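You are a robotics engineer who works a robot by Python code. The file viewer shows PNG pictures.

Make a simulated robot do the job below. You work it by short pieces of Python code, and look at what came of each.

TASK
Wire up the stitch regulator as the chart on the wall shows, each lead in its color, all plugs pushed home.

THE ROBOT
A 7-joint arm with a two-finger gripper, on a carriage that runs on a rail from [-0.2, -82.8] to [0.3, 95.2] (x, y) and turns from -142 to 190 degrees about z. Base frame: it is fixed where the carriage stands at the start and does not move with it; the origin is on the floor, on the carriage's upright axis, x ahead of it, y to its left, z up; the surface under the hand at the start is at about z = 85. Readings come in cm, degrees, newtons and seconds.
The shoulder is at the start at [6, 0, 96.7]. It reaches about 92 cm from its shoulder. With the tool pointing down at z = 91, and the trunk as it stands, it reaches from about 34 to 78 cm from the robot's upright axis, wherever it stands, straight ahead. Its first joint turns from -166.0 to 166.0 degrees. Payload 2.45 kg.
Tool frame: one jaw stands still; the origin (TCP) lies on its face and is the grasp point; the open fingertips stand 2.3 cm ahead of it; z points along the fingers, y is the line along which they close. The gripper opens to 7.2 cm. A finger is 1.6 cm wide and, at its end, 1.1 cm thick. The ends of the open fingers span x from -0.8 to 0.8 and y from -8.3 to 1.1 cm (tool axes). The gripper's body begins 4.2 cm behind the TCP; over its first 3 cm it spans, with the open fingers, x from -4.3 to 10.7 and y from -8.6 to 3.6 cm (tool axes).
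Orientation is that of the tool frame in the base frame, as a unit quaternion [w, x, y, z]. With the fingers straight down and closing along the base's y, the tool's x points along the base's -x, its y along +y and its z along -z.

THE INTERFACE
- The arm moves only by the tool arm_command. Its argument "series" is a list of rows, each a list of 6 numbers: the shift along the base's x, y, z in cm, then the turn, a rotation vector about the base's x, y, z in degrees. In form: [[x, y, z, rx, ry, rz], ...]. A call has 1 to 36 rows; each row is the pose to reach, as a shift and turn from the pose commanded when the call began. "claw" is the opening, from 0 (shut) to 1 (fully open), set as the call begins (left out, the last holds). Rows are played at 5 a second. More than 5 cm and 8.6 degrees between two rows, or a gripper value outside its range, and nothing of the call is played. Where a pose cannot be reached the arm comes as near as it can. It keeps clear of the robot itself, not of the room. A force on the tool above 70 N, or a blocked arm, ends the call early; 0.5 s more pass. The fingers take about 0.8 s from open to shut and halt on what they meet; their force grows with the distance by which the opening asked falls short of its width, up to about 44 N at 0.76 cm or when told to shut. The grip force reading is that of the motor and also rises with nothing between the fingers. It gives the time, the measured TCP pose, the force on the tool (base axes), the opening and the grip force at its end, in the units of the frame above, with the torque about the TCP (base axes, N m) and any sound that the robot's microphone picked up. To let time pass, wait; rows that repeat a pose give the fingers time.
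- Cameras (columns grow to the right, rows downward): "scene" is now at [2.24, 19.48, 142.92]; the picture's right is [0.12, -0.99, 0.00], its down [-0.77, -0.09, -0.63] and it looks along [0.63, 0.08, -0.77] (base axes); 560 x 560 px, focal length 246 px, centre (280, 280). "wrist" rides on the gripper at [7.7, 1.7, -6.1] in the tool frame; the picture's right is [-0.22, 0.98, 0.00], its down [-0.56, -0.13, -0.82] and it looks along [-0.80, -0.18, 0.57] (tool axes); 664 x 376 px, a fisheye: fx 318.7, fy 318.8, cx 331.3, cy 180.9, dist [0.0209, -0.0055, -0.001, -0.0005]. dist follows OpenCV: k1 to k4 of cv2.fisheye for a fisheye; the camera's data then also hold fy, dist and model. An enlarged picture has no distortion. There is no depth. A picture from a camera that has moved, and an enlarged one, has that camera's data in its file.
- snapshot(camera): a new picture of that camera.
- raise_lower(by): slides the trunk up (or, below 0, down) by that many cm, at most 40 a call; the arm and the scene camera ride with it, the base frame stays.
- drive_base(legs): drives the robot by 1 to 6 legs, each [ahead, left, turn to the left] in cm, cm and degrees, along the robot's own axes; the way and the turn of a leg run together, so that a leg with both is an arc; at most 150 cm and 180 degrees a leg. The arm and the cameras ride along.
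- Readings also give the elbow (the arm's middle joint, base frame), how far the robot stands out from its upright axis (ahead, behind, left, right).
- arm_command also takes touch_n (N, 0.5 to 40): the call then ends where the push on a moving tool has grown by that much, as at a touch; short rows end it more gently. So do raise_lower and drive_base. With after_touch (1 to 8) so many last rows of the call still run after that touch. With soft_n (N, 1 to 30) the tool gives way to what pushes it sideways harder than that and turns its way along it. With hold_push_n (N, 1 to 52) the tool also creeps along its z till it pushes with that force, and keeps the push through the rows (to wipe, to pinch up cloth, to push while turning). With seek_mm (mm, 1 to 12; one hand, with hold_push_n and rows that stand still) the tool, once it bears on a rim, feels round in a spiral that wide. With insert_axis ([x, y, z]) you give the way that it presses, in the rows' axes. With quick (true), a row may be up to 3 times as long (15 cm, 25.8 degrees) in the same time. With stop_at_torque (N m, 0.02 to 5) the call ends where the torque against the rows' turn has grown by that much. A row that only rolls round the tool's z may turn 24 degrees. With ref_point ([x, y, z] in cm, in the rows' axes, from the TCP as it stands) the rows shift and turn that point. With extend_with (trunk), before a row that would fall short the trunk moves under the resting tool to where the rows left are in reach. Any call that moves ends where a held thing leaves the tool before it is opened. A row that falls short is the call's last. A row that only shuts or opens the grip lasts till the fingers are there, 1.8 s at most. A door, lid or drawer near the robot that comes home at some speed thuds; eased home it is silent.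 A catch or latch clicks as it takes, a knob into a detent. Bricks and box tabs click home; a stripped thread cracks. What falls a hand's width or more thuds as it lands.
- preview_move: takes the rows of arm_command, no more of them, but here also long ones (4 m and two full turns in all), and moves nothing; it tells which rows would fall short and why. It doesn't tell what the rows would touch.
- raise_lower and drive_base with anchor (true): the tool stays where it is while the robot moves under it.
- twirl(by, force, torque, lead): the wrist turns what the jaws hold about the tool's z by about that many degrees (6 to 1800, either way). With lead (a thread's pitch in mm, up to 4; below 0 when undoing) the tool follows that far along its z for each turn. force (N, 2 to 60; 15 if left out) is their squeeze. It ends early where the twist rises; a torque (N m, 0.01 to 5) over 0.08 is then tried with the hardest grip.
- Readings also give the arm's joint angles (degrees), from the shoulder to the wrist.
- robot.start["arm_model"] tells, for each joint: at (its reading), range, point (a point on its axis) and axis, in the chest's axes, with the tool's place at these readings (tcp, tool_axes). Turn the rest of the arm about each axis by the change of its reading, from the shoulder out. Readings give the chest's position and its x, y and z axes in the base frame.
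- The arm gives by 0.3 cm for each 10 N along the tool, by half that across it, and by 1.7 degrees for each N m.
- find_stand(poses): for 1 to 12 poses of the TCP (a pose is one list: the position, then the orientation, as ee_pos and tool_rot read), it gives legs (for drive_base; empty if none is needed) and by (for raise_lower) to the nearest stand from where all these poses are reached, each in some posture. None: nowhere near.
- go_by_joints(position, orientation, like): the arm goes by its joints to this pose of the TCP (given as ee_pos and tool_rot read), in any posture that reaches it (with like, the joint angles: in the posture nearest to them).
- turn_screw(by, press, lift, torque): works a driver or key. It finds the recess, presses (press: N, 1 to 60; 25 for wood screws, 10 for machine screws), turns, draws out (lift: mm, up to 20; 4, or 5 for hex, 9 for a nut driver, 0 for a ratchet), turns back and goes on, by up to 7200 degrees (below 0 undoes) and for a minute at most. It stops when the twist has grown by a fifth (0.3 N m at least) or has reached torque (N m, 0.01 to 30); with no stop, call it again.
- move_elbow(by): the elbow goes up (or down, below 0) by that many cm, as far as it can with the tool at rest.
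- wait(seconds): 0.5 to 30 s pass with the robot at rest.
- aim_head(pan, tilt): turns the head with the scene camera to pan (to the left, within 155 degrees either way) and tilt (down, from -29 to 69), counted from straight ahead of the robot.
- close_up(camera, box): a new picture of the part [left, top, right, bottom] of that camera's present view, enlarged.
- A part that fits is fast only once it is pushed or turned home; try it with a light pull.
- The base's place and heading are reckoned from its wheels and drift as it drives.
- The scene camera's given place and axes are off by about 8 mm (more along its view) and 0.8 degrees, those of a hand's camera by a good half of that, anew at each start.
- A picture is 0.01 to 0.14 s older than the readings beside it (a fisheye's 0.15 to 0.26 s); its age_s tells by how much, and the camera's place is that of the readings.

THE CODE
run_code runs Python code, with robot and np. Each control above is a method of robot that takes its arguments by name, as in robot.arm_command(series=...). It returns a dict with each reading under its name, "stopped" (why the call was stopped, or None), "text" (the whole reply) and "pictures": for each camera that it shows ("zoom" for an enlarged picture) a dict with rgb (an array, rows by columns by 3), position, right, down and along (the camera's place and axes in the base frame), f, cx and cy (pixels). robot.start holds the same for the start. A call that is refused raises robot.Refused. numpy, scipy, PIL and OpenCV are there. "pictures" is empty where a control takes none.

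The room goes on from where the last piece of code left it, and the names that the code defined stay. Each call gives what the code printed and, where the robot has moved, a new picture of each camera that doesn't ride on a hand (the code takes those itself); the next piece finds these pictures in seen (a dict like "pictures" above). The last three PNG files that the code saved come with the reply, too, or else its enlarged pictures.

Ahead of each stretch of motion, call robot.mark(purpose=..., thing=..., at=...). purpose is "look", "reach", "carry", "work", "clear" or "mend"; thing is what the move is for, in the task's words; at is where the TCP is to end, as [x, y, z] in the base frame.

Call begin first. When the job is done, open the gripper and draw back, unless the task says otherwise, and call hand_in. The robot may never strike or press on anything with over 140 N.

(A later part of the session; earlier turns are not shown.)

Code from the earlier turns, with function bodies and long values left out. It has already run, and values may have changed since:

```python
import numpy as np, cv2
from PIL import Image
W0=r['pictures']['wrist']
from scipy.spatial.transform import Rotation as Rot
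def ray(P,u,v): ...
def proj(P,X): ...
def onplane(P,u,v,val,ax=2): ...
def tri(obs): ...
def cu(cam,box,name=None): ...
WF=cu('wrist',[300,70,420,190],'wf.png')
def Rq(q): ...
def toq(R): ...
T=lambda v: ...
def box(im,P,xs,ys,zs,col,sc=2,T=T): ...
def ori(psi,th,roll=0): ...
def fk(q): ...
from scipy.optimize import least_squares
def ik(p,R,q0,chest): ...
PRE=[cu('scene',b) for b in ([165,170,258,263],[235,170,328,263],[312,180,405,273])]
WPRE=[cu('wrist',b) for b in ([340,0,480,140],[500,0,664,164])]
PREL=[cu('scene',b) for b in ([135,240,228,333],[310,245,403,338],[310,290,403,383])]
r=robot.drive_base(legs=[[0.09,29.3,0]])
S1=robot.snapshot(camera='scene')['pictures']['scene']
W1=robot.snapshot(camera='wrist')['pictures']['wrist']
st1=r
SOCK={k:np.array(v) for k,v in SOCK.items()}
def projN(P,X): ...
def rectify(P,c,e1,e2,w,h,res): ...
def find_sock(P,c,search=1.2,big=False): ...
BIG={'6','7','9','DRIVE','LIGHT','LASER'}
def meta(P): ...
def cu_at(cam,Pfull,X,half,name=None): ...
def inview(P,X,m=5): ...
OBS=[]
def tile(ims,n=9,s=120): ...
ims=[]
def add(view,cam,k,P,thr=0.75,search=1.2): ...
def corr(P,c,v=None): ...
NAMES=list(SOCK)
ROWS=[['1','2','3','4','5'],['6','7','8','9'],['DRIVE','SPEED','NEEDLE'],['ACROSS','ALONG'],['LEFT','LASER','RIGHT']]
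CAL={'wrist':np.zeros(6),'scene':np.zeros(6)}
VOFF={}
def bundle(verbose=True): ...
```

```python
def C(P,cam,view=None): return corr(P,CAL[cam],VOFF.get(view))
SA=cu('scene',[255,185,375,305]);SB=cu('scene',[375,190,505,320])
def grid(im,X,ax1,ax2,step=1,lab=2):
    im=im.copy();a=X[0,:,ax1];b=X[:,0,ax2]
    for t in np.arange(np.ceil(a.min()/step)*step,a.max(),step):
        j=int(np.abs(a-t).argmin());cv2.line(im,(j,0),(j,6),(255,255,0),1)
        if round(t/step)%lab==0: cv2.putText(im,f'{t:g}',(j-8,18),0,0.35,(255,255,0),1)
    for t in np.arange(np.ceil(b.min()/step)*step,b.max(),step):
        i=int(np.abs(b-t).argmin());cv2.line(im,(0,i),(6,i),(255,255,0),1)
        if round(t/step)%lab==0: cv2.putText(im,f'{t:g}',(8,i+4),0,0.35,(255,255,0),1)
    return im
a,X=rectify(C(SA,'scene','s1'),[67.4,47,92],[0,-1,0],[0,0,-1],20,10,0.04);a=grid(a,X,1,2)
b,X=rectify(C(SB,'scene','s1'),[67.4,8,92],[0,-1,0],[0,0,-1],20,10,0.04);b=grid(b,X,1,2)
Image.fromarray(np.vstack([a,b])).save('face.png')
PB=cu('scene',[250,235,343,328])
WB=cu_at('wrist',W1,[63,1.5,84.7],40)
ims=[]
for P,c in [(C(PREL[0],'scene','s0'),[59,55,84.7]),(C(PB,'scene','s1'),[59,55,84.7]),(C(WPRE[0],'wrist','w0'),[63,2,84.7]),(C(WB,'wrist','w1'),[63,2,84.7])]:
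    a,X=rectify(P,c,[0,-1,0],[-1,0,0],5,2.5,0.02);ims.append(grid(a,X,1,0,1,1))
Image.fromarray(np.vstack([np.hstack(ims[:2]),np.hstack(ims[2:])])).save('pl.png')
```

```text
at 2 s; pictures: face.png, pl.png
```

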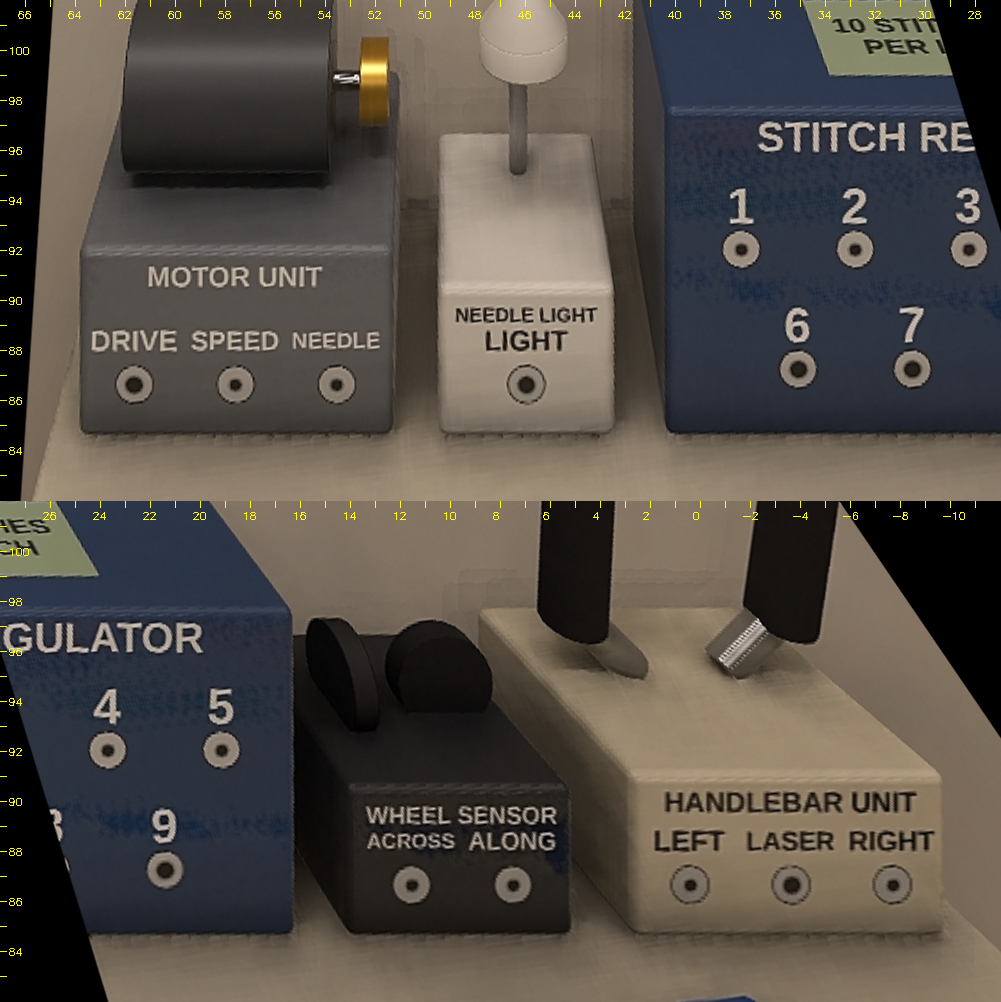

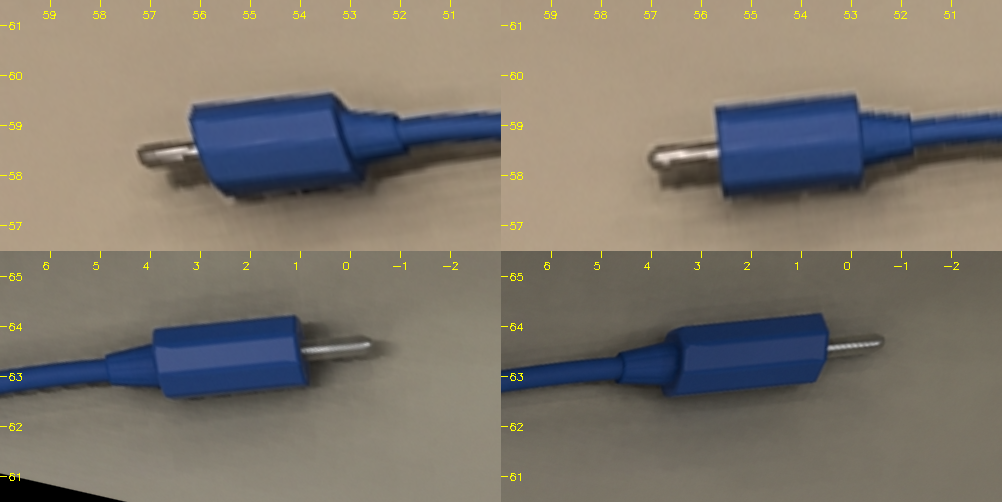

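```python
# wrist camera in the tool frame, as given
def cam_in_tool(P,r):
    R=Rq(r['tool_rot']);p=np.array(r['ee_pos'])
    return R.inv().apply(np.array(P['position'])-p),R.inv().apply(np.array([P['right'],P['down'],P['along']]))
np.set_printoptions(precision=3)
print(cam_in_tool(W0,robot.start));print(cam_in_tool(W1,st1))
ct=[cam_in_tool(W0,robot.start),cam_in_tool(W1,st1)]
CT_p=(ct[0][0]+ct[1][0])/2;CT_R=(ct[0][1]+ct[1][1])/2
def toolcam(P,cal=True):
    Q=dict(P);Q.update(position=CT_p,right=CT_R[0],down=CT_R[1],along=CT_R[2]);return corr(Q,CAL['wrist']*cal)
F1=cu('wrist',[315,70,375,130]);F2=cu('wrist',[135,115,195,175])
Image.fromarray(np.hstack([F1['rgb'],F2['rgb']])).save('f.png')
for cal in(False,True):
    print(onplane(toolcam(WF,cal),185,137,0.8,0),onplane(toolcam(WF,cal),189,660,0.8,0))
TZ=84.65
print('handlebars',tri([(C(PRE[2],'scene','s0'),342,105),(C(WPRE[1],'wrist','w0'),112,637)]))
```

```text
(array([ 7.514,  1.835, -6.17 ]), array([[-0.217,  0.976, -0.   ],
       [-0.56 , -0.125, -0.819],
       [-0.8  , -0.178,  0.573]]))
(array([ 7.668,  1.66 , -6.132]), array([[-0.218,  0.976, -0.001],
       [-0.56 , -0.126, -0.819],
       [-0.799, -0.178,  0.574]]))
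[0.8   0.338 2.448] [ 0.8    0.335 -1.563]
[0.8   0.197 2.422] [ 0.8    0.189 -1.636]
handlebars (array([ 71.8  ,   1.21 , 101.199]), [0.3868911778143034, 0.38689117781431587])
at 2 s; pictures: f.png
```

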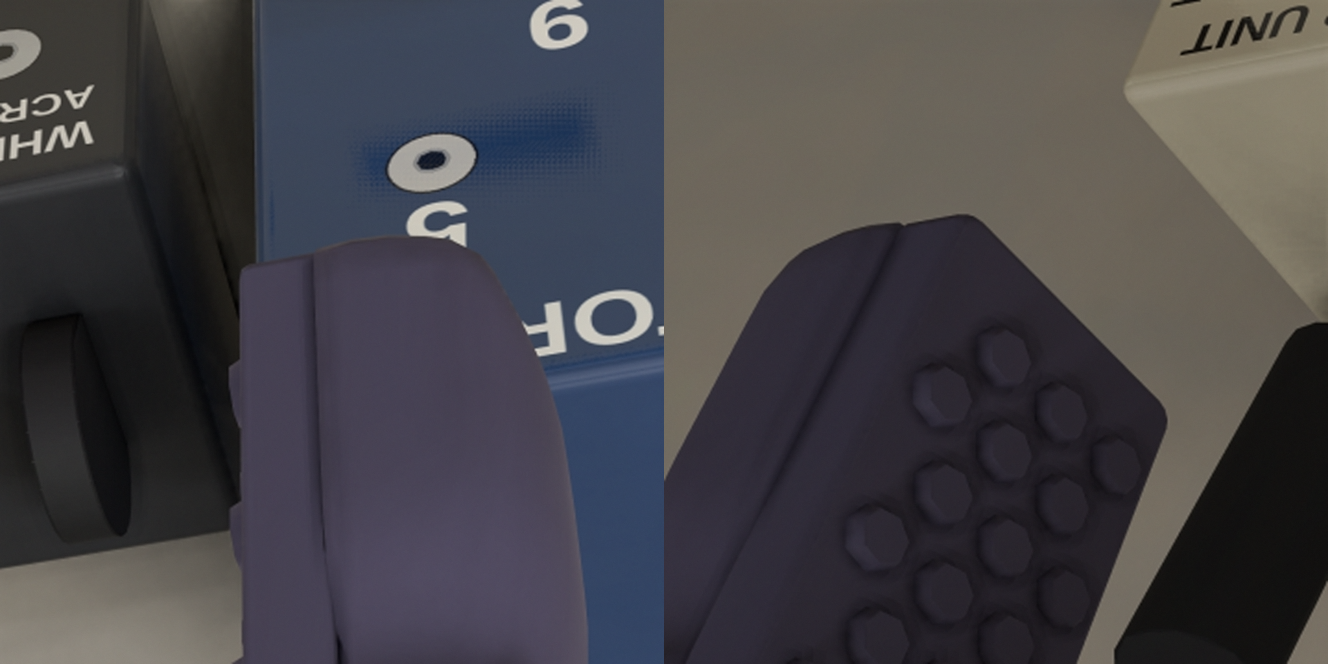

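```python
from scipy.ndimage import gaussian_filter1d
CT_p=np.array([7.68,1.71,-6.12])
CMD=np.array([49.55,19.93,119.96,0,0,0.])   # x y z, yaw, tilt, roll as commanded
LOG=[]
def plan(wps,start=None,v=3.8,w=7.0,blend=0.6,ease=2.5):
    W=np.array([CMD if start is None else start]+[list(x)+[0]*(6-len(x)) for x in wps],float)
    seg=lambda D:np.maximum(np.linalg.norm(D[:,:3],axis=1)/v,np.linalg.norm(D[:,3:],axis=1)/w)+1e-6
    s=np.r_[0,np.cumsum(seg(np.diff(W,axis=0)))]
    ds=0.02;t=np.arange(-4*blend,s[-1]+4*blend+ds,ds)
    D=np.stack([np.interp(t,s,W[:,i]) for i in range(6)],1)
    if blend>0 and len(W)>2: D=gaussian_filter1d(D,blend/ds,axis=0,mode='nearest')
    D=np.vstack([W[0],D,W[-1]])
    s=np.r_[0,np.cumsum(seg(np.diff(D,axis=0)))]
    n=max(2,int(np.ceil(s[-1]+min(ease,1+s[-1]))))
    e=min(ease,n/2);tt=np.arange(n)+.5
    vel=np.minimum(1,np.minimum(tt,n-tt)/e);u=np.cumsum(vel)/vel.sum()*s[-1]
    out=np.stack([np.interp(u,s,D[:,i]) for i in range(6)],1);out[-1]=W[-1]
    return out
def rows_of(Q,start=None):
    c=CMD if start is None else start;R0=ori(*c[3:])
    return [[float(t) for t in np.r_[q[:3]-c[:3],np.degrees((ori(*q[3:])*R0.inv()).as_rotvec())]] for q in Q]
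def brief(r):
    R=Rq(r['tool_rot']);e=np.degrees((R*ori(*CMD[3:]).inv()).as_rotvec())
    print('t',r['clock'],'stop',r['stopped'],'| ee',r['ee_pos'],'ee-cmd',(np.array(r['ee_pos'])-CMD[:3]).round(2),'rot err',e.round(2),'| F',r['wrist_force'],'gap',r['finger_gap'],'grip',r['grasp_force'],'| q',r['joint angles'])
    extra=[l for l in r['text'].split('\n') if l.split(':')[0] not in ('clock','ee_pos','tool_rot','wrist_force','wrist_torque','finger_gap','grasp_force','joint angles','elbow','trunk travel left (down, up)','robot x, y, heading','stands out','chest position','chest axes','head pan, tilt')]
    if extra: print('   ',' / '.join(extra))
def play(Q,claw=None,**kw):
    global CMD,LAST
    assert len(Q)<=36,len(Q)
    a=dict(series=rows_of(Q),**kw)
    if claw is not None:a['claw']=float(claw)
    r=robot.arm_command(**a);LAST=r
    CMD=np.array(Q[-1],float);LOG.append((CMD.copy(),{k:v for k,v in r.items() if k!='pictures'}));brief(r);return r
def pv(Q): print(len(Q),'rows;',robot.preview_move(series=rows_of(Q))['text'])
def tcp_for(front,psi,th,g=1.7,side=0.62,d=None):
    # TCP pose that puts the plug's shoulder (front of its body, on the axis) at `front`
    R=ori(psi,th);a=np.array([np.cos(np.radians(psi)),np.sin(np.radians(psi)),0]);t=np.radians(th)
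    if d is None: d=(2.3*np.cos(t)+0.8*np.sin(t)-0.5)/np.cos(t)
    return np.r_[np.array(front)-g*a+R.apply([0,side,-d]),psi,th,0]
for P,u,v in [(C(PB,'scene','s1'),0,0)]:
    # axis ends read off the rectified picture (plane z=84.7), moved to the axis' height
    for X in ([58.45,55.6,84.7],[58.72,52.83,84.7]):
        print(onplane(P,*projN(P,X),85.25))
g=tcp_for([57.9,55.55,85.25],96,22,side=0.85);print(g)
Q=plan([[54,48,104,80,18],g+[0,0,5,0,0,0]]);pv(Q)
```

```text
[57.917 55.542 85.25 ]
[58.185 52.799 85.25 ]
[57.314 52.994 87.182 96.    22.     0.   ]
18 rows; every row is in reach
at 2 s; pictures: scene
```

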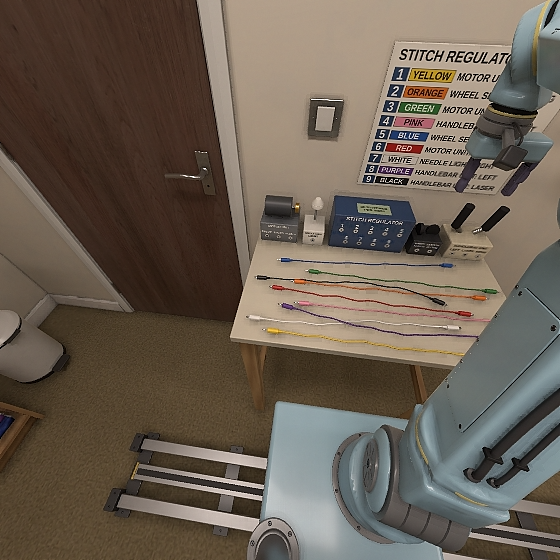

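```python
robot.mark(purpose='reach', thing='blue lead, left plug', at=[float(t) for t in g[:3]])
r=play(Q,claw=0.34)
W2=robot.snapshot(camera='wrist')['pictures']['wrist']; Image.fromarray(W2['rgb']).save('w.png')
print(cam_in_tool(W2,r)[0])
A2=cu_at('wrist',W2,[58,54.2,85.25],60,'a.png')
S2=robot.snapshot(camera='scene')['pictures']['scene']
cu_at('scene',S2,CMD[:3]+[0,0,3],55,'s.png');
```

```text
t 6.0 stop None | ee [57.34, 52.91, 92.05] ee-cmd [ 0.03 -0.08 -0.13] rot err [ 0.02  0.18 -0.11] | F [0.1, -0.2, -0.3] gap 2.45 grip 0.1 | q [-0.8, 39.4, 26.6, 93.3, -7.1, 52.2, -93.3]
    joints allow a turn about the tool's z of: [360.0, -110.0]
[ 7.652  1.595 -6.221]
at 6 s; pictures: scene, w.png, a.png, s.png
```

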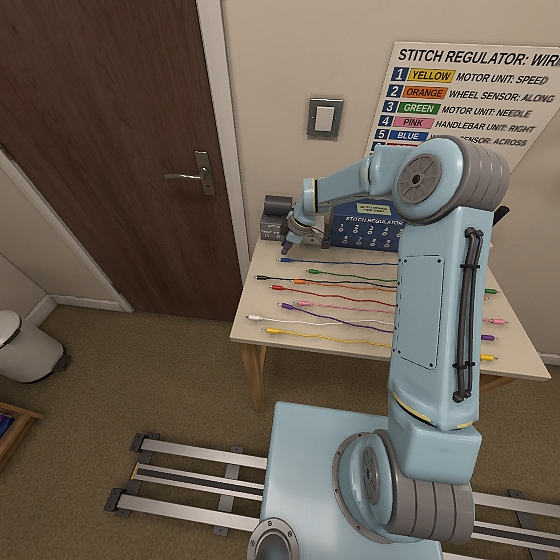

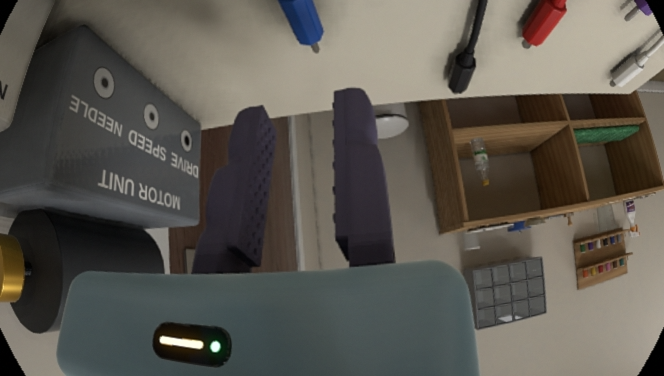

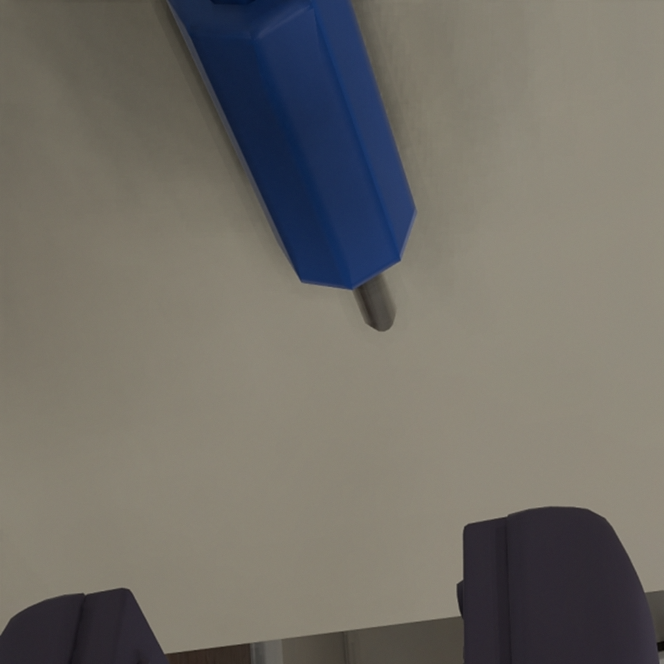

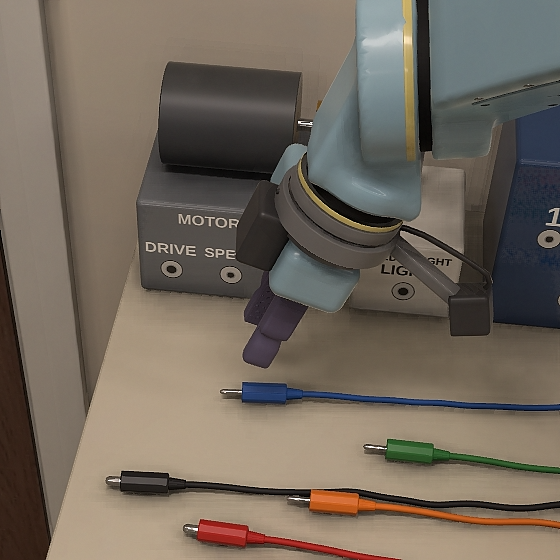

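```python
U,_,Vt=np.linalg.svd(CT_R);CT_R=U@Vt
def toolpose(P,r,cmd=None):
    Rc=np.array([P['right'],P['down'],P['along']]);U,_,Vt=np.linalg.svd(Rc);Rc=U@Vt
    R1=Rot.from_matrix(Rc.T@CT_R);p1=np.array(P['position'])-R1.apply(CT_p)
    Rs=[R1,Rq(r['tool_rot'])];ps=[p1,np.array(r['ee_pos'])]
    if cmd is not None: Rs.append(ori(*cmd[3:]));ps.append(cmd[:3])
    return np.mean(ps,0),Rot.concatenate(Rs).mean()
def at_pose(P,p,R):
    Q=dict(P);A=R.apply(CT_R);Q.update(position=p+R.apply(CT_p),right=A[0],down=A[1],along=A[2]);return Q
TP={'w0':toolpose(W0,robot.start),'w1':toolpose(W1,st1),'w2':toolpose(W2,r,CMD)}
OBS=[(o[0],o[1],o[2],at_pose(o[3],*TP[o[0]]) if o[1]=='wrist' else o[3],o[4],o[5]) for o in OBS]
FOBS=[(at_pose(meta(F1),np.zeros(3),Rot.identity()),241,265,[0.8,0.04,2.3]),(at_pose(meta(F2),np.zeros(3),Rot.identity()),970-664,211,[0.8,-7.22,2.3]),(at_pose(meta(F2),np.zeros(3),Rot.identity()),1172-664,413,[-0.8,-7.22,2.3])]
def addw(view,k,Wf,half=45,search=0.8,thr=0.85):
    Pf=C(at_pose(Wf,*TP[view]),'wrist')
    if not inview(Pf,SOCK[k],12): return
    Z=at_pose(cu_at('wrist',Pf,SOCK[k],half),*TP[view])
    uv,s,im=find_sock(C(Z,'wrist'),SOCK[k],search,k in BIG)
    cv2.putText(im,f'{view} {k} {s:.2f}',(2,14),0,0.36,(255,255,0),1); ims.append(im)
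    if s>thr: OBS.append((view,'wrist',k,meta(Z),*uv))
ims=[]
for k in ('DRIVE','SPEED','NEEDLE'): addw('w2',k,W2)
Image.fromarray(tile(ims,3,160)).save('t.png')
def bundle(verbose=True):
    views=sorted({o[0] for o in OBS})
    grp={}
    for o in OBS: grp.setdefault((o[0],o[1]),[]).append(o)
    loc=lambda P,u,v:(lambda d:np.array([d@np.array(P['right']),d@np.array(P['down']),d@np.array(P['along'])]))(ray(P,u,v)[1])
    pk={key:(os_[0][3],np.array([NAMES.index(o[2]) for o in os_]),np.array([loc(*o[3:6]) for o in os_])) for key,os_ in grp.items()}
    fd=np.array([loc(*o[:3]) for o in FOBS]);fX=np.array([o[3] for o in FOBS])
    n=len(NAMES)
    x0=np.r_[CAL['wrist'],CAL['scene'],np.zeros(3),np.concatenate([SOCK[k] for k in NAMES]),np.concatenate([VOFF.get(v,np.zeros(6)) for v in views])]
    def err(Q,X,d):
        E=(X-Q['position'])@np.array([Q['right'],Q['down'],Q['along']]).T
        dist=np.linalg.norm(E,axis=1,keepdims=True);return E-d/np.linalg.norm(d,axis=1,keepdims=True)*dist,dist
    def f(x,det=False):
        c={'wrist':x[:6],'scene':x[6:12]};b=x[12:15];S=x[15:15+3*n].reshape(n,3);V=x[15+3*n:].reshape(-1,6);out=[];D={}
        for (v,cam),(P,idx,d) in pk.items():
            Q=corr(P,c[cam],V[views.index(v)]);X=S[idx]
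            if v in('s0','w0'): X=Rot.from_euler('z',b[2],degrees=True).apply(X)+[b[0],b[1],0]
            e,dist=err(Q,X,d);D[(v,cam)]=np.linalg.norm(e,axis=1)
            out.append((e/(0.006+0.0001*dist)).ravel())
        e,_=err(corr(FOBS[0][0],x[:6]),fX,fd);out.append((e/.05).ravel());D[('f','finger')]=np.linalg.norm(e,axis=1)
        out+=[x[:3]/.4,x[3:6]/.35,x[6:9]/.7,x[9:12]/.7,b/[.2,.5,.25],(V[:,:3]/.13).ravel(),(V[:,3:]/.06).ravel()]
        for row in ROWS:
            I=[NAMES.index(k) for k in row];out.append((S[I,2]-S[I,2].mean())/.005)
            if len(I)>2: out.append((np.diff(S[I],2,axis=0)/.005).ravel())
        out.append([(S[:5,0].mean()-S[5:9,0].mean())/.005])
        I=[NAMES.index(k) for k in('SPEED','LIGHT','ACROSS','LASER')];out.append((S[I,2]-S[I,2].mean())/.03)
        return D if det else np.concatenate(out)
    s=least_squares(f,x0,loss='soft_l1',f_scale=2.5,max_nfev=25);x=s.x
    CAL['wrist']=x[:6];CAL['scene']=x[6:12]
    for i,k in enumerate(NAMES): SOCK[k]=x[15+3*i:18+3*i]
    for i,v in enumerate(views): VOFF[v]=x[15+3*n+6*i:21+3*n+6*i]
    if verbose:
        sd=np.sqrt(np.diag(np.linalg.inv(s.jac.T@s.jac)))
        print('wrist',x[:6],sd[:6],'\nscene',x[6:12],sd[6:12],'\nbase',x[12:15])
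        for i,k in enumerate(NAMES):
            if verbose>1 or k in('1','5','9','DRIVE','LIGHT','ACROSS','RIGHT'): print(k,SOCK[k],sd[15+3*i:18+3*i])
        for key,e in f(x,True).items(): print(key,len(e),round(e.mean(),3),round(e.max(),3),VOFF.get(key[0]))
bundle()
GS=cu_at('scene',S2,CMD[:3]+[0,0,3],55)
p,R=TP['w2']
a,X=rectify(C(GS,'scene','s1'),p+R.apply([0,0,-5]),R.apply([1,0,0]),R.apply([0,0,1]),12,10,0.03)
Xt=R.inv().apply((X-p).reshape(-1,3)).reshape(X.shape);Image.fromarray(grid(a,Xt,0,2)).save('g.png')
```

```text
wrist [ 0.026  0.024  0.046 -0.219  0.215  0.119] [0.144 0.207 0.172 0.059 0.047 0.108] 
scene [ 0.394  0.389 -0.89  -0.413  0.183  0.876] [0.205 0.191 0.215 0.414 0.309 0.443] 
base [-0.072  0.067 -0.205]
1 [67.596 37.254 92.017] [0.341 0.221 0.42 ]
5 [67.647 19.041 92.017] [0.322 0.131 0.42 ]
9 [67.634 21.306 87.249] [0.323 0.128 0.475]
DRIVE [67.575 61.513 86.628] [0.395 0.482 0.484]
LIGHT [67.576 45.839 86.641] [0.358 0.308 0.483]
ACROSS [67.664 11.421 86.633] [0.322 0.175 0.483]
RIGHT [67.714 -7.858 86.623] [0.335 0.368 0.485]
('s0', 'scene') 18 0.004 0.011 [-0.041 -0.04  -0.126 -0.013 -0.086  0.012]
('s1', 'scene') 17 0.008 0.036 [ 0.015  0.023  0.143  0.016  0.091 -0.017]
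('w1', 'wrist') 18 0.005 0.011 [ 0.041  0.112  0.094 -0.023 -0.09  -0.003]
('w0', 'wrist') 16 0.006 0.02 [-0.032 -0.102 -0.108  0.02   0.085  0.009]
('f', 'finger') 3 0.028 0.04 None
at 6 s; pictures: t.png, g.png
```

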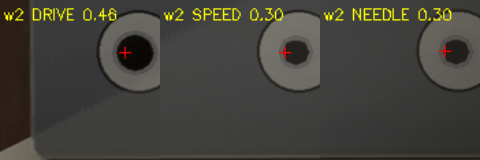

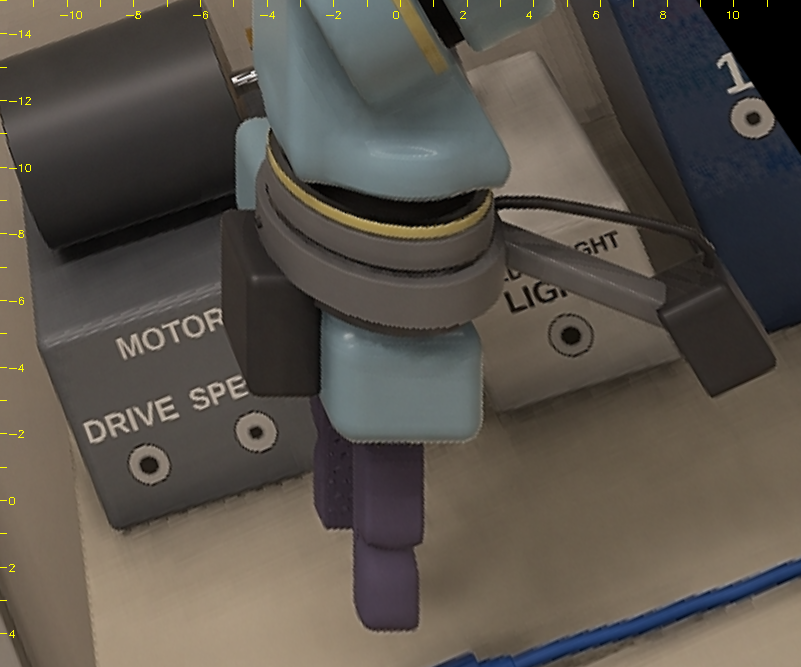

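```python
ims=[]
for k in ('DRIVE','SPEED','NEEDLE'): addw('w2',k,W2,search=1.6)
Image.fromarray(tile(ims,3,200)).save('t.png')
bundle()
A2=at_pose(cu('wrist',[250,0,370,120]),*TP['w2'])
A3=at_pose(cu('wrist',[420,0,580,160]),*TP['w2'])
a,X=rectify(C(A2,'wrist','w2'),[58,55,85.25],[0,-1,0],[-1,0,0],4,2,0.01);a=grid(a,X,1,0,0.5,2)
b,X=rectify(C(PB,'scene','s1'),[58,55,85.25],[0,-1,0],[-1,0,0],4,2,0.01);b=grid(b,X,1,0,0.5,2)
Image.fromarray(np.vstack([a,b])).save('pl.png')
```

```text
wrist [ 0.013 -0.13   0.159 -0.223  0.205  0.224] [0.111 0.155 0.114 0.05  0.042 0.068] 
scene [ 0.45   0.527 -0.742  0.111 -0.184  1.725] [0.186 0.159 0.151 0.181 0.248 0.157] 
base [ 0.007 -0.435 -0.211]
1 [67.267 36.804 92.608] [0.103 0.074 0.102]
5 [67.256 18.935 92.609] [0.116 0.077 0.102]
9 [67.252 21.157 87.933] [0.114 0.074 0.112]
DRIVE [67.327 60.601 87.326] [0.112 0.12  0.111]
LIGHT [67.278 45.226 87.338] [0.104 0.086 0.113]
ACROSS [67.246 11.46  87.331] [0.128 0.087 0.115]
RIGHT [67.229 -7.452 87.324] [0.16  0.123 0.116]
('s0', 'scene') 18 0.004 0.01 [-0.035 -0.037 -0.125 -0.02  -0.077  0.017]
('s1', 'scene') 17 0.007 0.033 [ 0.008  0.019  0.134  0.027  0.077 -0.023]
('w1', 'wrist') 18 0.005 0.011 [ 0.038  0.098  0.086 -0.019 -0.128 -0.   ]
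('w0', 'wrist') 16 0.006 0.019 [-0.027 -0.104 -0.117  0.019  0.086  0.008]
('w2', 'wrist') 3 0.003 0.004 [-0.003  0.006 -0.004 -0.007  0.023 -0.002]
('f', 'finger') 3 0.035 0.046 None
at 6 s; pictures: t.png, pl.png
```

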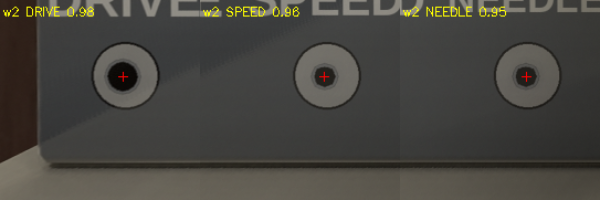

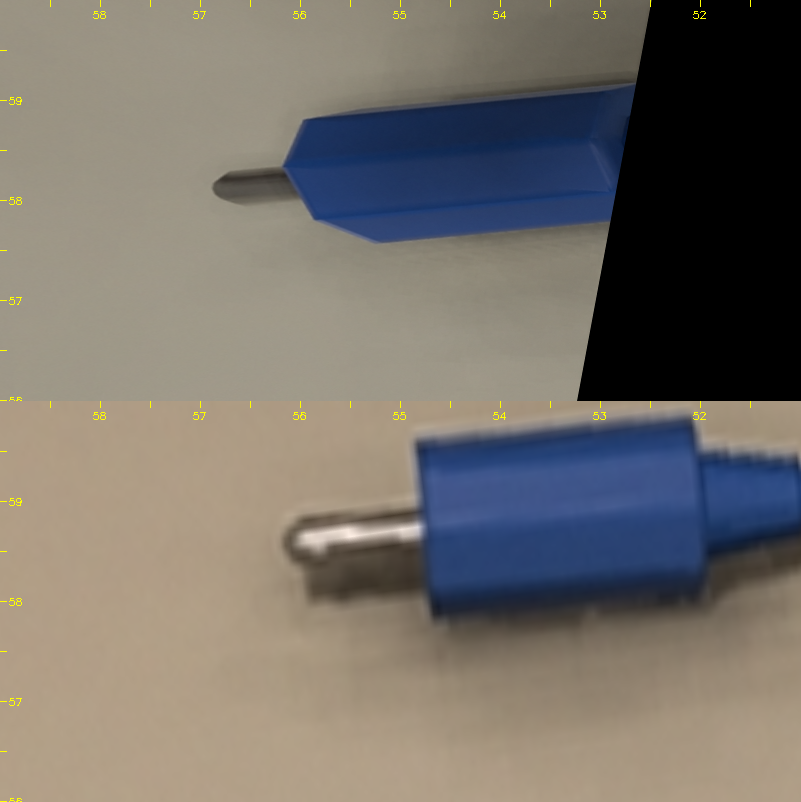

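```python
def plug_frame(q):  # q: x y z (shoulder), yaw, pitch(up +), roll
    return np.array(q[:3]),Rot.from_euler('z',q[3],degrees=True)*Rot.from_euler('y',-q[4],degrees=True)*Rot.from_euler('x',q[5],degrees=True)
def verts(q,Rb,L,N=8):
    p,R=plug_frame(q);a=(np.arange(N)+.5)*2*np.pi/N
    ring=np.stack([np.zeros(N),Rb*np.cos(a),Rb*np.sin(a)],1)
    return p+R.apply(np.vstack([ring,ring-[L,0,0]]))
PA=C(A2,'wrist','w2');PS=C(PB,'scene','s1');PS0=C(PREL[0],'scene','s0')
Zc=cu('wrist',[270,0,350,80]);Image.fromarray(Zc['rgb']).save('a.png')
pts=[(300,282),(353,289),(401,260),(416,210)]
A2o=cu_at('wrist',W2,[58,54.2,85.25],60);PA=C(at_pose(A2o,*TP['w2']),'wrist','w2')
# the pin's tip seen from both cameras
Pold=PS
u,v=projN(PS,[58.62,56.15,85.25])
print('tip',tri([(PA,381,328),(PS,u,v)]))
u1,v1=projN(PS,[58.75,54.76,85.25]);u2,v2=projN(PS,[59.0,52.0,85.25])
for N in(6,8,10):
  best=None
  for r0 in range(0,360,30):
   for sg in(1,-1):
    def f(x):
        q=[x[0],x[1],x[2],x[3],0,x[4]];V=verts(q,x[5],2.8,N);p,R=plug_frame(q)
        return np.r_[(projN(PA,V[[(sg*i)%N for i in range(4)]])-pts).ravel()/3,projN(PS,p)-[u1,v1],projN(PS,p+R.apply([-x[6],0,0]))-[u2,v2],(projN(PA,p+R.apply([x[7],0,0]))-[381,326])/3,projN(PS,p+R.apply([x[7],0,0]))-[u,v]]
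    s=least_squares(f,[58,55,86,96,r0,.65,2.8,1.4])
    if s.x[5]>0 and(best is None or s.cost<best.cost):best=s
  print(N,best.x,best.cost)
```

```text
tip (array([58.078, 56.079, 85.802]), [0.0029343226607071965, 0.0029343226607160336])
6 [ 58.128  54.756  85.866  94.442 125.547   0.555   2.8     1.249] 15.373805655296442
8 [ 58.19   54.672  85.786  94.942 110.372   0.644   2.714   1.405] 0.9557911786172355
10 [ 58.241  54.604  85.72   95.625 101.322   0.739   2.645   1.53 ] 8.277660205966992
at 6 s; pictures: a.png
```

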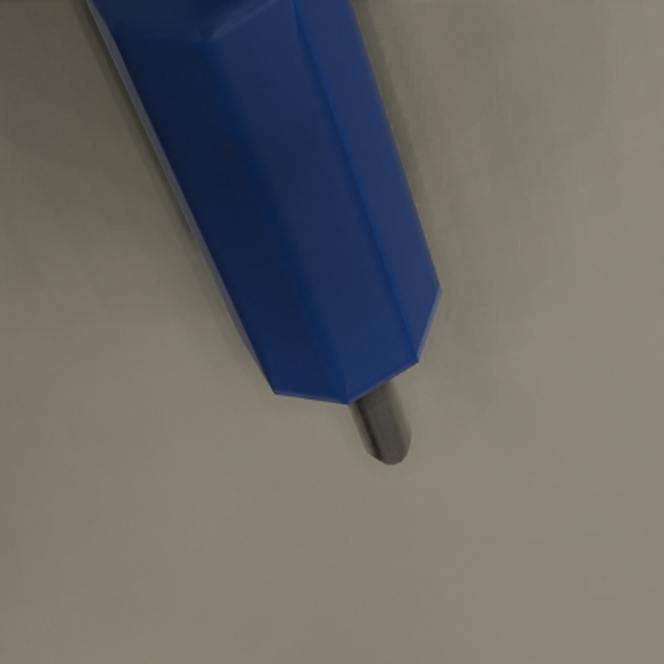

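```python
TZ=85.17;AX=85.8;RB=0.645;LB=2.72
print('tool pose w2',TP['w2'][0],CMD)
g=tcp_for([58.19,54.67,AX],95,22,side=0.82);print(g)
robot.mark(purpose='reach', thing='blue lead, left plug', at=[float(t) for t in g[:3]])
Q=plan([g+[0,0,1.8,0,0,0],g],v=1.5,blend=0.4)
r=play(Q,touch_n=4)
W3=robot.snapshot(camera='wrist')['pictures']['wrist']; Image.fromarray(W3['rgb']).save('w.png')
TP['w3']=toolpose(W3,r,CMD)
A3=cu('wrist',[255,35,375,155],'a.png')
ims=[]
for k in ('DRIVE','SPEED','NEEDLE'): addw('w3',k,W3,search=1.0)
Image.fromarray(tile(ims,3,200)).save('t.png')
```

```text
tool pose w2 [57.371 52.937 92.125] [57.314 52.994 92.182 96.    22.     0.   ]
[57.589 52.127 87.732 95.    22.     0.   ]
t 8.3 stop None | ee [57.65, 51.97, 87.7] ee-cmd [ 0.06 -0.16 -0.03] rot err [-0.05  0.15 -0.26] | F [0.2, 0.1, -0.5] gap 2.45 grip 0.0 | q [0.0, 43.0, 26.1, 95.5, -5.8, 45.7, -92.6]
    joints allow a turn about the tool's z of: [360.0, -120.0]
at 8 s; pictures: scene, w.png, a.png, t.png
```

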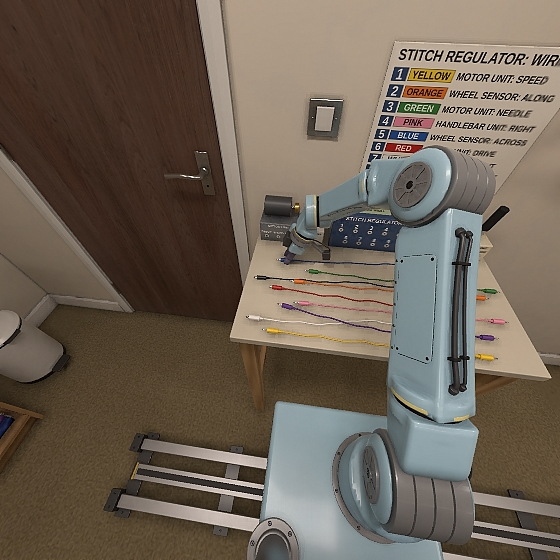

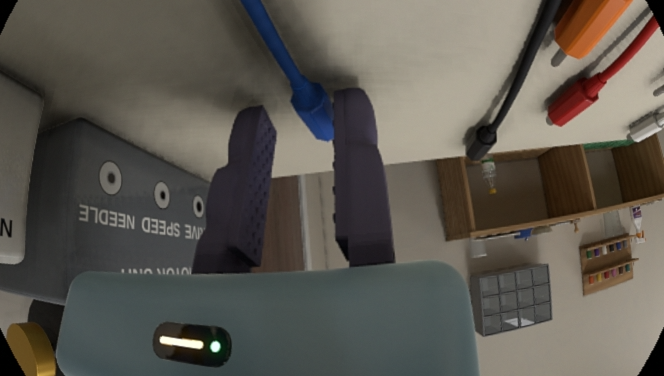

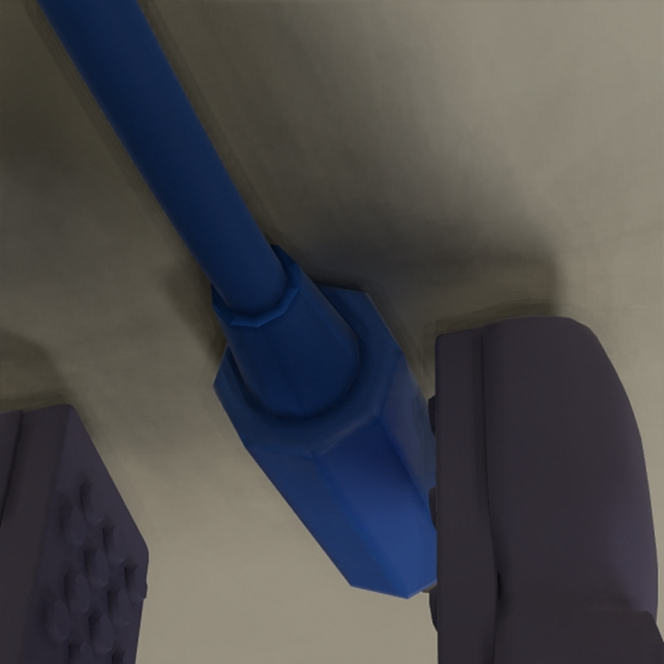

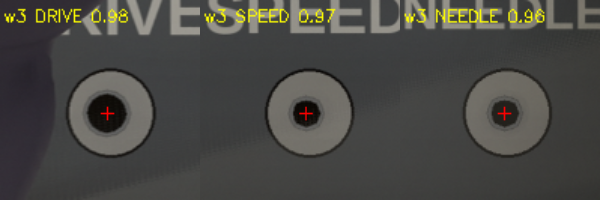

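```python
from scipy.spatial import ConvexHull
from scipy.ndimage import map_coordinates
HUE={'blue':218,'green':128,'orange':22,'red':0,'pink':340,'purple':272,'yellow':49}
def fgmap(rgb,col):
    im=cv2.GaussianBlur(rgb,(0,0),1.0).astype(np.float32)/255
    hsv=cv2.cvtColor(im,cv2.COLOR_RGB2HSV);h,s,v=hsv[...,0],hsv[...,1],hsv[...,2]
    sig=lambda x:1/(1+np.exp(-np.clip(x,-30,30)))
    if col=='black': return sig((0.2-v)/0.025)*sig((0.3-s)/0.05)
    if col=='white': return sig((0.13-s)/0.015)*sig((v-0.3)/0.04)
    dh=np.abs((h-HUE[col]+180)%360-180)
    st={'pink':0.25,'green':0.32}.get(col,0.5); wd={'orange':12,'yellow':14,'red':16,'pink':24}.get(col,28)
    return sig((s-st)/0.05)*sig((wd-dh)/3)
def hullmask(P,V,shape,dil=0):
    m=np.zeros(shape[:2],np.uint8);uv=np.clip(projN(P,V),-5000,5000).astype(np.float32)
    cv2.fillConvexPoly(m,cv2.convexHull(uv).astype(np.int32),1)
    if dil: m=cv2.dilate(m,cv2.getStructuringElement(cv2.MORPH_ELLIPSE,(2*dil+1,2*dil+1)))
    return m
def ringpts(q,x,r):
    p,R=plug_frame(q);a=np.arange(12)*np.pi/6
    return p+R.apply(np.stack([np.full(12,x),r*np.cos(a),r*np.sin(a)],1))
def boxpts(tp,xs,ys,zs): return tp[0]+tp[1].apply([[x,y,z] for x in xs for y in ys for z in zs])
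def fit_plug(views,col,q0,sig0,mean=None,iters=7,w0=0.22,pin=1.4,extra=None,free=False):
    # views: list of (picture, list of occluding hulls)
    q=np.r_[q0,RB,LB].astype(float);mean=np.r_[q0 if mean is None else mean,RB,LB];sig0=np.r_[sig0,(0.05,0.2) if free else (0.004,0.01)]
    FG=[fgmap(P['rgb'],col) for P,_ in views]
    for it in range(iters):
        M=[];w=max(0.05,w0*0.7**it)
        for (P,occ),fg in zip(views,FG):
            V=verts(q,q[6],q[7]);uv=projN(P,V);H=ConvexHull(uv).vertices;cen=uv.mean(0)
            sc=np.linalg.norm(projN(P,q[:3]+0.1*np.array(P['right']))-projN(P,q[:3]))*10
            m=hullmask(P,np.vstack([ringpts(q,-LB,.45),ringpts(q,-LB-1,.33),ringpts(q,-LB-3,.4)]),fg.shape,int(.06*sc))
            for O in occ: m|=hullmask(P,O,fg.shape,int(.05*sc))
            S=[];sr=np.arange(-w*sc,w*sc+.1,.5)
            for a,b in zip(H,np.roll(H,-1)):
                e=uv[b]-uv[a];l=np.linalg.norm(e)
                if l<2: continue
                nrm=np.array([e[1],-e[0]])/l
                if nrm@(uv[a]-cen)<0:nrm=-nrm
                k=max(1,int(l/sc/0.09))
                for t in (np.arange(k)+.5)/k:
                    c=uv[a]+t*e
                    if not(4<c[0]<fg.shape[1]-4 and 4<c[1]<fg.shape[0]-4) or m[int(c[1]),int(c[0])]:continue
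                    pts=c+sr[:,None]*nrm-.5;co=[pts[:,1],pts[:,0]]
                    pr=map_coordinates(fg,co,order=1,mode='nearest')
                    gr=-gaussian_filter1d(pr,2,order=1);i=np.argmax(gr*np.exp(-.5*(sr/(w*sc))**2))
                    if gr[i]<0.012: continue
                    # refine on the plain colour edge
                    cg=np.sqrt(sum(gaussian_filter1d(map_coordinates(P['rgb'][...,ch].astype(np.float32),co,order=1,mode='nearest'),1.6,order=1)**2 for ch in range(3)))
                    lo=max(0,i-4);i=lo+np.argmax(cg[lo:i+5])
                    S.append((a,b,t,*(c+sr[i]*nrm),*nrm))
            M.append((P,np.array(S).reshape(-1,7),sc))
        def f(x):
            V=verts(x,x[6],x[7]);o=[(x-mean)/sig0]
            for P,S,sc in M:
                uv=projN(P,V);a=S[:,0].astype(int);b=S[:,1].astype(int);c=uv[a]+S[:,2:3]*(uv[b]-uv[a])
                o.append(((c-S[:,3:5])*S[:,5:7]).sum(1)/(0.012*sc+0.6))
            if extra:o.append(extra(x))
            return np.concatenate(o)
        s=least_squares(f,q,loss='soft_l1',f_scale=1.5);q=s.x
    res=s.fun[8:];ov=[]
    for P,S,sc in M:
        im=P['rgb'].copy();V=verts(q,q[6],q[7]);uv=projN(P,V);p,R=plug_frame(q)
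        L=lambda a,b,c:cv2.line(im,tuple(int(t*16-8) for t in a),tuple(int(t*16-8) for t in b),c,1,cv2.LINE_AA,4)
        for i in range(8):
            L(uv[i],uv[(i+1)%8],(0,255,255));L(uv[8+i],uv[8+(i+1)%8],(0,255,0))
        H=ConvexHull(uv).vertices
        for a,b in zip(H,np.roll(H,-1)):L(uv[a],uv[b],(255,255,0))
        L(projN(P,p+R.apply([pin,0,0])),projN(P,p+R.apply([-LB-1,0,0])),(255,0,255))
        for s_ in S: cv2.circle(im,(int(s_[3]),int(s_[4])),1,(255,0,0),-1)
        c=uv.mean(0);h=int(max(2.2*sc,np.ptp(uv,axis=0).max()*.75))
        A=np.float32([[200/h,0,200-200/h*c[0]],[0,200/h,200-200/h*c[1]]]);ov.append(cv2.warpAffine(im,A,(400,400),flags=cv2.INTER_AREA))
    sd=np.sqrt(np.diag(np.linalg.inv(s.jac.T@s.jac)))
    return q,dict(n=[len(m[1]) for m in M],rms=float(np.sqrt(np.mean(np.minimum(res**2,9)))),sd=sd[:6],ov=np.hstack(ov),cost=s.cost)
def finger_occ(tp): return [boxpts(tp,(-.8,.82),(-0.02,1.5),(-4,2.35))]
bundle(False)
def WV(Z,view): return C(at_pose(Z,*TP[view]),'wrist',view)
q0=[58.19,54.67,85.79,95,0,20]
q,inf=fit_plug([(WV(A2o,'w2'),[]),(C(PB,'scene','s1'),[]),(C(PREL[0],'scene','s0'),[])][:2],'blue',q0,[.5,.5,.5,5,3,30],free=True);print(q,inf['n'],inf['rms'],inf['sd']);o1=inf['ov']
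q3,inf=fit_plug([(WV(A3,'w3'),finger_occ(TP['w3']))],'blue',q[:6],[.5,.5,.5,5,3,30]);print(q3,inf['n'],inf['rms'],inf['sd'])
Image.fromarray(np.hstack([o1,inf['ov']])).save('o.png')
print(TP['w3'][0],VOFF['w3'],SOCK['5'],CAL)
```

```text
[58.197 54.678 85.663 92.932 -8.265 23.936  0.604  2.789] [64, 45] 0.5070885706948509 [0.006 0.012 0.012 0.24  0.725 1.822]
[58.254 54.885 85.541 95.465  0.436 22.147  0.644  2.721] [40] 0.42995922098873546 [0.016 0.075 0.032 0.345 0.484 1.235]
[57.658 52.016 87.727] [ 0.039 -0.058  0.026 -0.004  0.024  0.077] [67.36  18.889 92.453] {'wrist': array([ 0.048, -0.161,  0.158, -0.234,  0.205,  0.27 ]), 'scene': array([ 0.418,  0.53 , -0.738,  0.033, -0.158,  1.643])}
at 8 s; pictures: o.png
```

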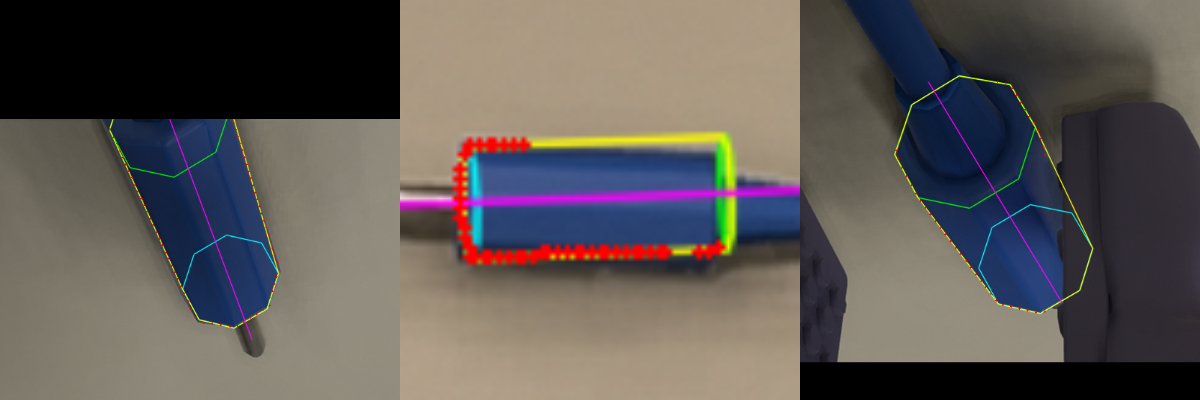

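```python
def tpc(view):
    p,R=TP[view];v=VOFF.get(view,np.zeros(6));Rv=Rot.from_rotvec(np.radians(v[:3]));c=p+R.apply(CT_p)
    return c+v[3:]+Rv.apply(p-c),Rv*R
def in_tool(q,tp):
    p,R=plug_frame(q);return tp[1].inv().apply(p-tp[0]),tp[1].inv().apply(R.apply([1,0,0]))
q,inf=fit_plug([(WV(A2o,'w2'),[]),(WV(A3,'w3'),finger_occ(TP['w3']))],'blue',[58.2,54.7,85.7,95,0,22],[.5,.5,.5,5,.1,30],free=True);print(q,inf['n'],inf['rms'],inf['sd']);o1=inf['ov']
print(in_tool(q,tpc('w3')),in_tool(q3,tpc('w3')))
p,R=tpc('w3');print('tip corner',p+R.apply([.8,0,2.3]))
q1,inf=fit_plug([(C(PB,'scene','s1'),[])],'blue',[58.2,54.7,85.7,95,0,22],[.5,.5,.01,5,.1,1],free=True);print(q1,inf['n'],inf['rms'],inf['sd'])
Image.fromarray(np.hstack([o1,inf['ov']])).save('o.png')
```

```text
[58.184 54.689 85.671 95.589 -0.048 26.898  0.627  2.798] [64, 39] 0.7540619729039115 [0.005 0.024 0.02  0.14  0.107 0.872]
(array([-1.6  , -0.753,  2.956]), array([-0.927,  0.013,  0.376])) (array([-1.727, -0.839,  3.147]), array([-0.93 ,  0.011,  0.368]))
tip corner [57.642 52.163 85.379]
[58.306 54.776 85.7   95.19  -0.001 21.995  0.548  2.72 ] [26] 0.23913409337875277 [0.037 0.015 0.01  1.074 0.1   1.   ]
at 8 s; pictures: o.png
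```

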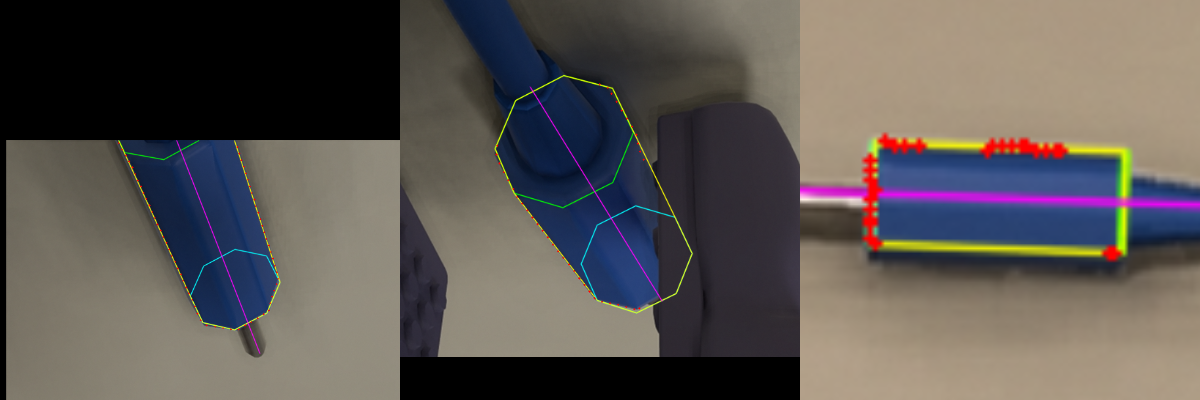

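```python
RB=0.63;LB=2.78;TZ=85.05;AX=85.67
g=CMD+[0,0,-0.2,0,0,0]
r=play(np.array([g]),touch_n=3)
r=play(np.array([CMD]),claw=0)
W4=robot.snapshot(camera='wrist')['pictures']['wrist'];TP['w4']=toolpose(W4,r,CMD)
A4=cu('wrist',[265,45,375,155],'a.png')
```

```text
t 8.9 stop None | ee [57.54, 52.11, 87.46] ee-cmd [-0.05 -0.02 -0.07] rot err [-0.05  0.15 -0.26] | F [-1.0, -0.2, -0.4] gap 2.45 grip 0.0 | q [-0.2, 43.2, 26.1, 95.6, -5.7, 45.4, -92.4]
    joints allow a turn about the tool's z of: [360.0, -120.0]
t 9.6 stop None | ee [57.54, 52.1, 87.45] ee-cmd [-0.05 -0.03 -0.08] rot err [-0.05  0.15 -0.26] | F [-0.6, -0.2, 0.9] gap 1.1 grip 43.4 | q [-0.2, 43.2, 26.1, 95.6, -5.7, 45.4, -92.4]
    mean force: [0.18, 0.22, 0.28] / joints allow a turn about the tool's z of: [360.0, -120.0]
at 10 s; pictures: scene, a.png
```

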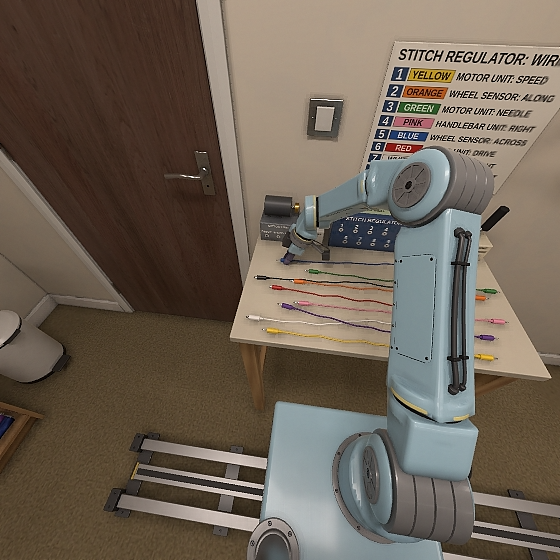

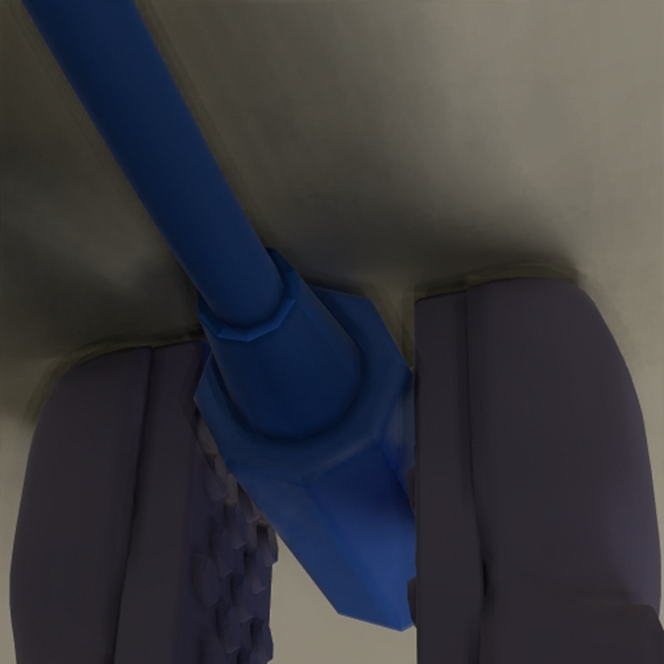

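```python
def inhand(col,th,q0=None,name='o.png',half=None,sy=0.02,**kw):
    Z=cu('wrist',[265,45,375,155]);tp=(np.zeros(3),ori(0,th))
    t=np.radians(th);d=(2.3*np.cos(t)+0.8*np.sin(t)-0.5)/np.cos(t)
    if q0 is None: q0=np.r_[tp[1].apply([0,-0.57,d])+[1.7,0,0],0,0,22]
    best=None
    for ro in ((q0[5],) if kw.pop('keep',False) else (0,15,30)):
        qq=np.array(q0[:6],float);qq[5]=ro;m=qq.copy();m[1]=-0.57;m[3]=0
        q,inf=fit_plug([(C(at_pose(Z,*tp),'wrist'),finger_occ(tp))],col,qq,[.4,sy,.3,.4,4,30],mean=m,**kw)
        sc=inf['rms']+0.01*(60-inf['n'][0])
        if best is None or sc<best[0]: best=(sc,q,inf)
    _,q,inf=best
    print('in hand',q[:6],inf['n'],round(inf['rms'],2),inf['sd'])
    return q[:6],inf['ov']
qh,ov=inhand('blue',22);Image.fromarray(ov).save('o.png')
def pose_for(qh,th,shoulder,roll=0,psi=0):
    # tool pose that lays the held plug level along +x with its shoulder at the given point
    th2=th-qh[4];ps=psi-qh[3]
    v=ori(0,th).inv().apply(qh[:3])
    return np.r_[np.array(shoulder)-ori(ps,th2,roll).apply(v),ps,th2,roll]
pre=pose_for(qh,22,SOCK['5']-[3.2,0,0]);print(pre)
Q=plan([CMD+[-0.5,-0.5,4,0,0,0],[55,38,96,50,22],[57.5,22,95.5,5,22],pre],blend=0.8);pv(Q)
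```

```text
in hand [ 2.466 -0.626 -1.809 -0.028 -0.971 24.849] [34] 0.36 [0.076 0.02  0.033 0.28  0.422 1.318]
[61.663 19.514 94.22   0.028 22.971  0.   ]
17 rows; every row is in reach
at 10 s; pictures: scene, o.png
```

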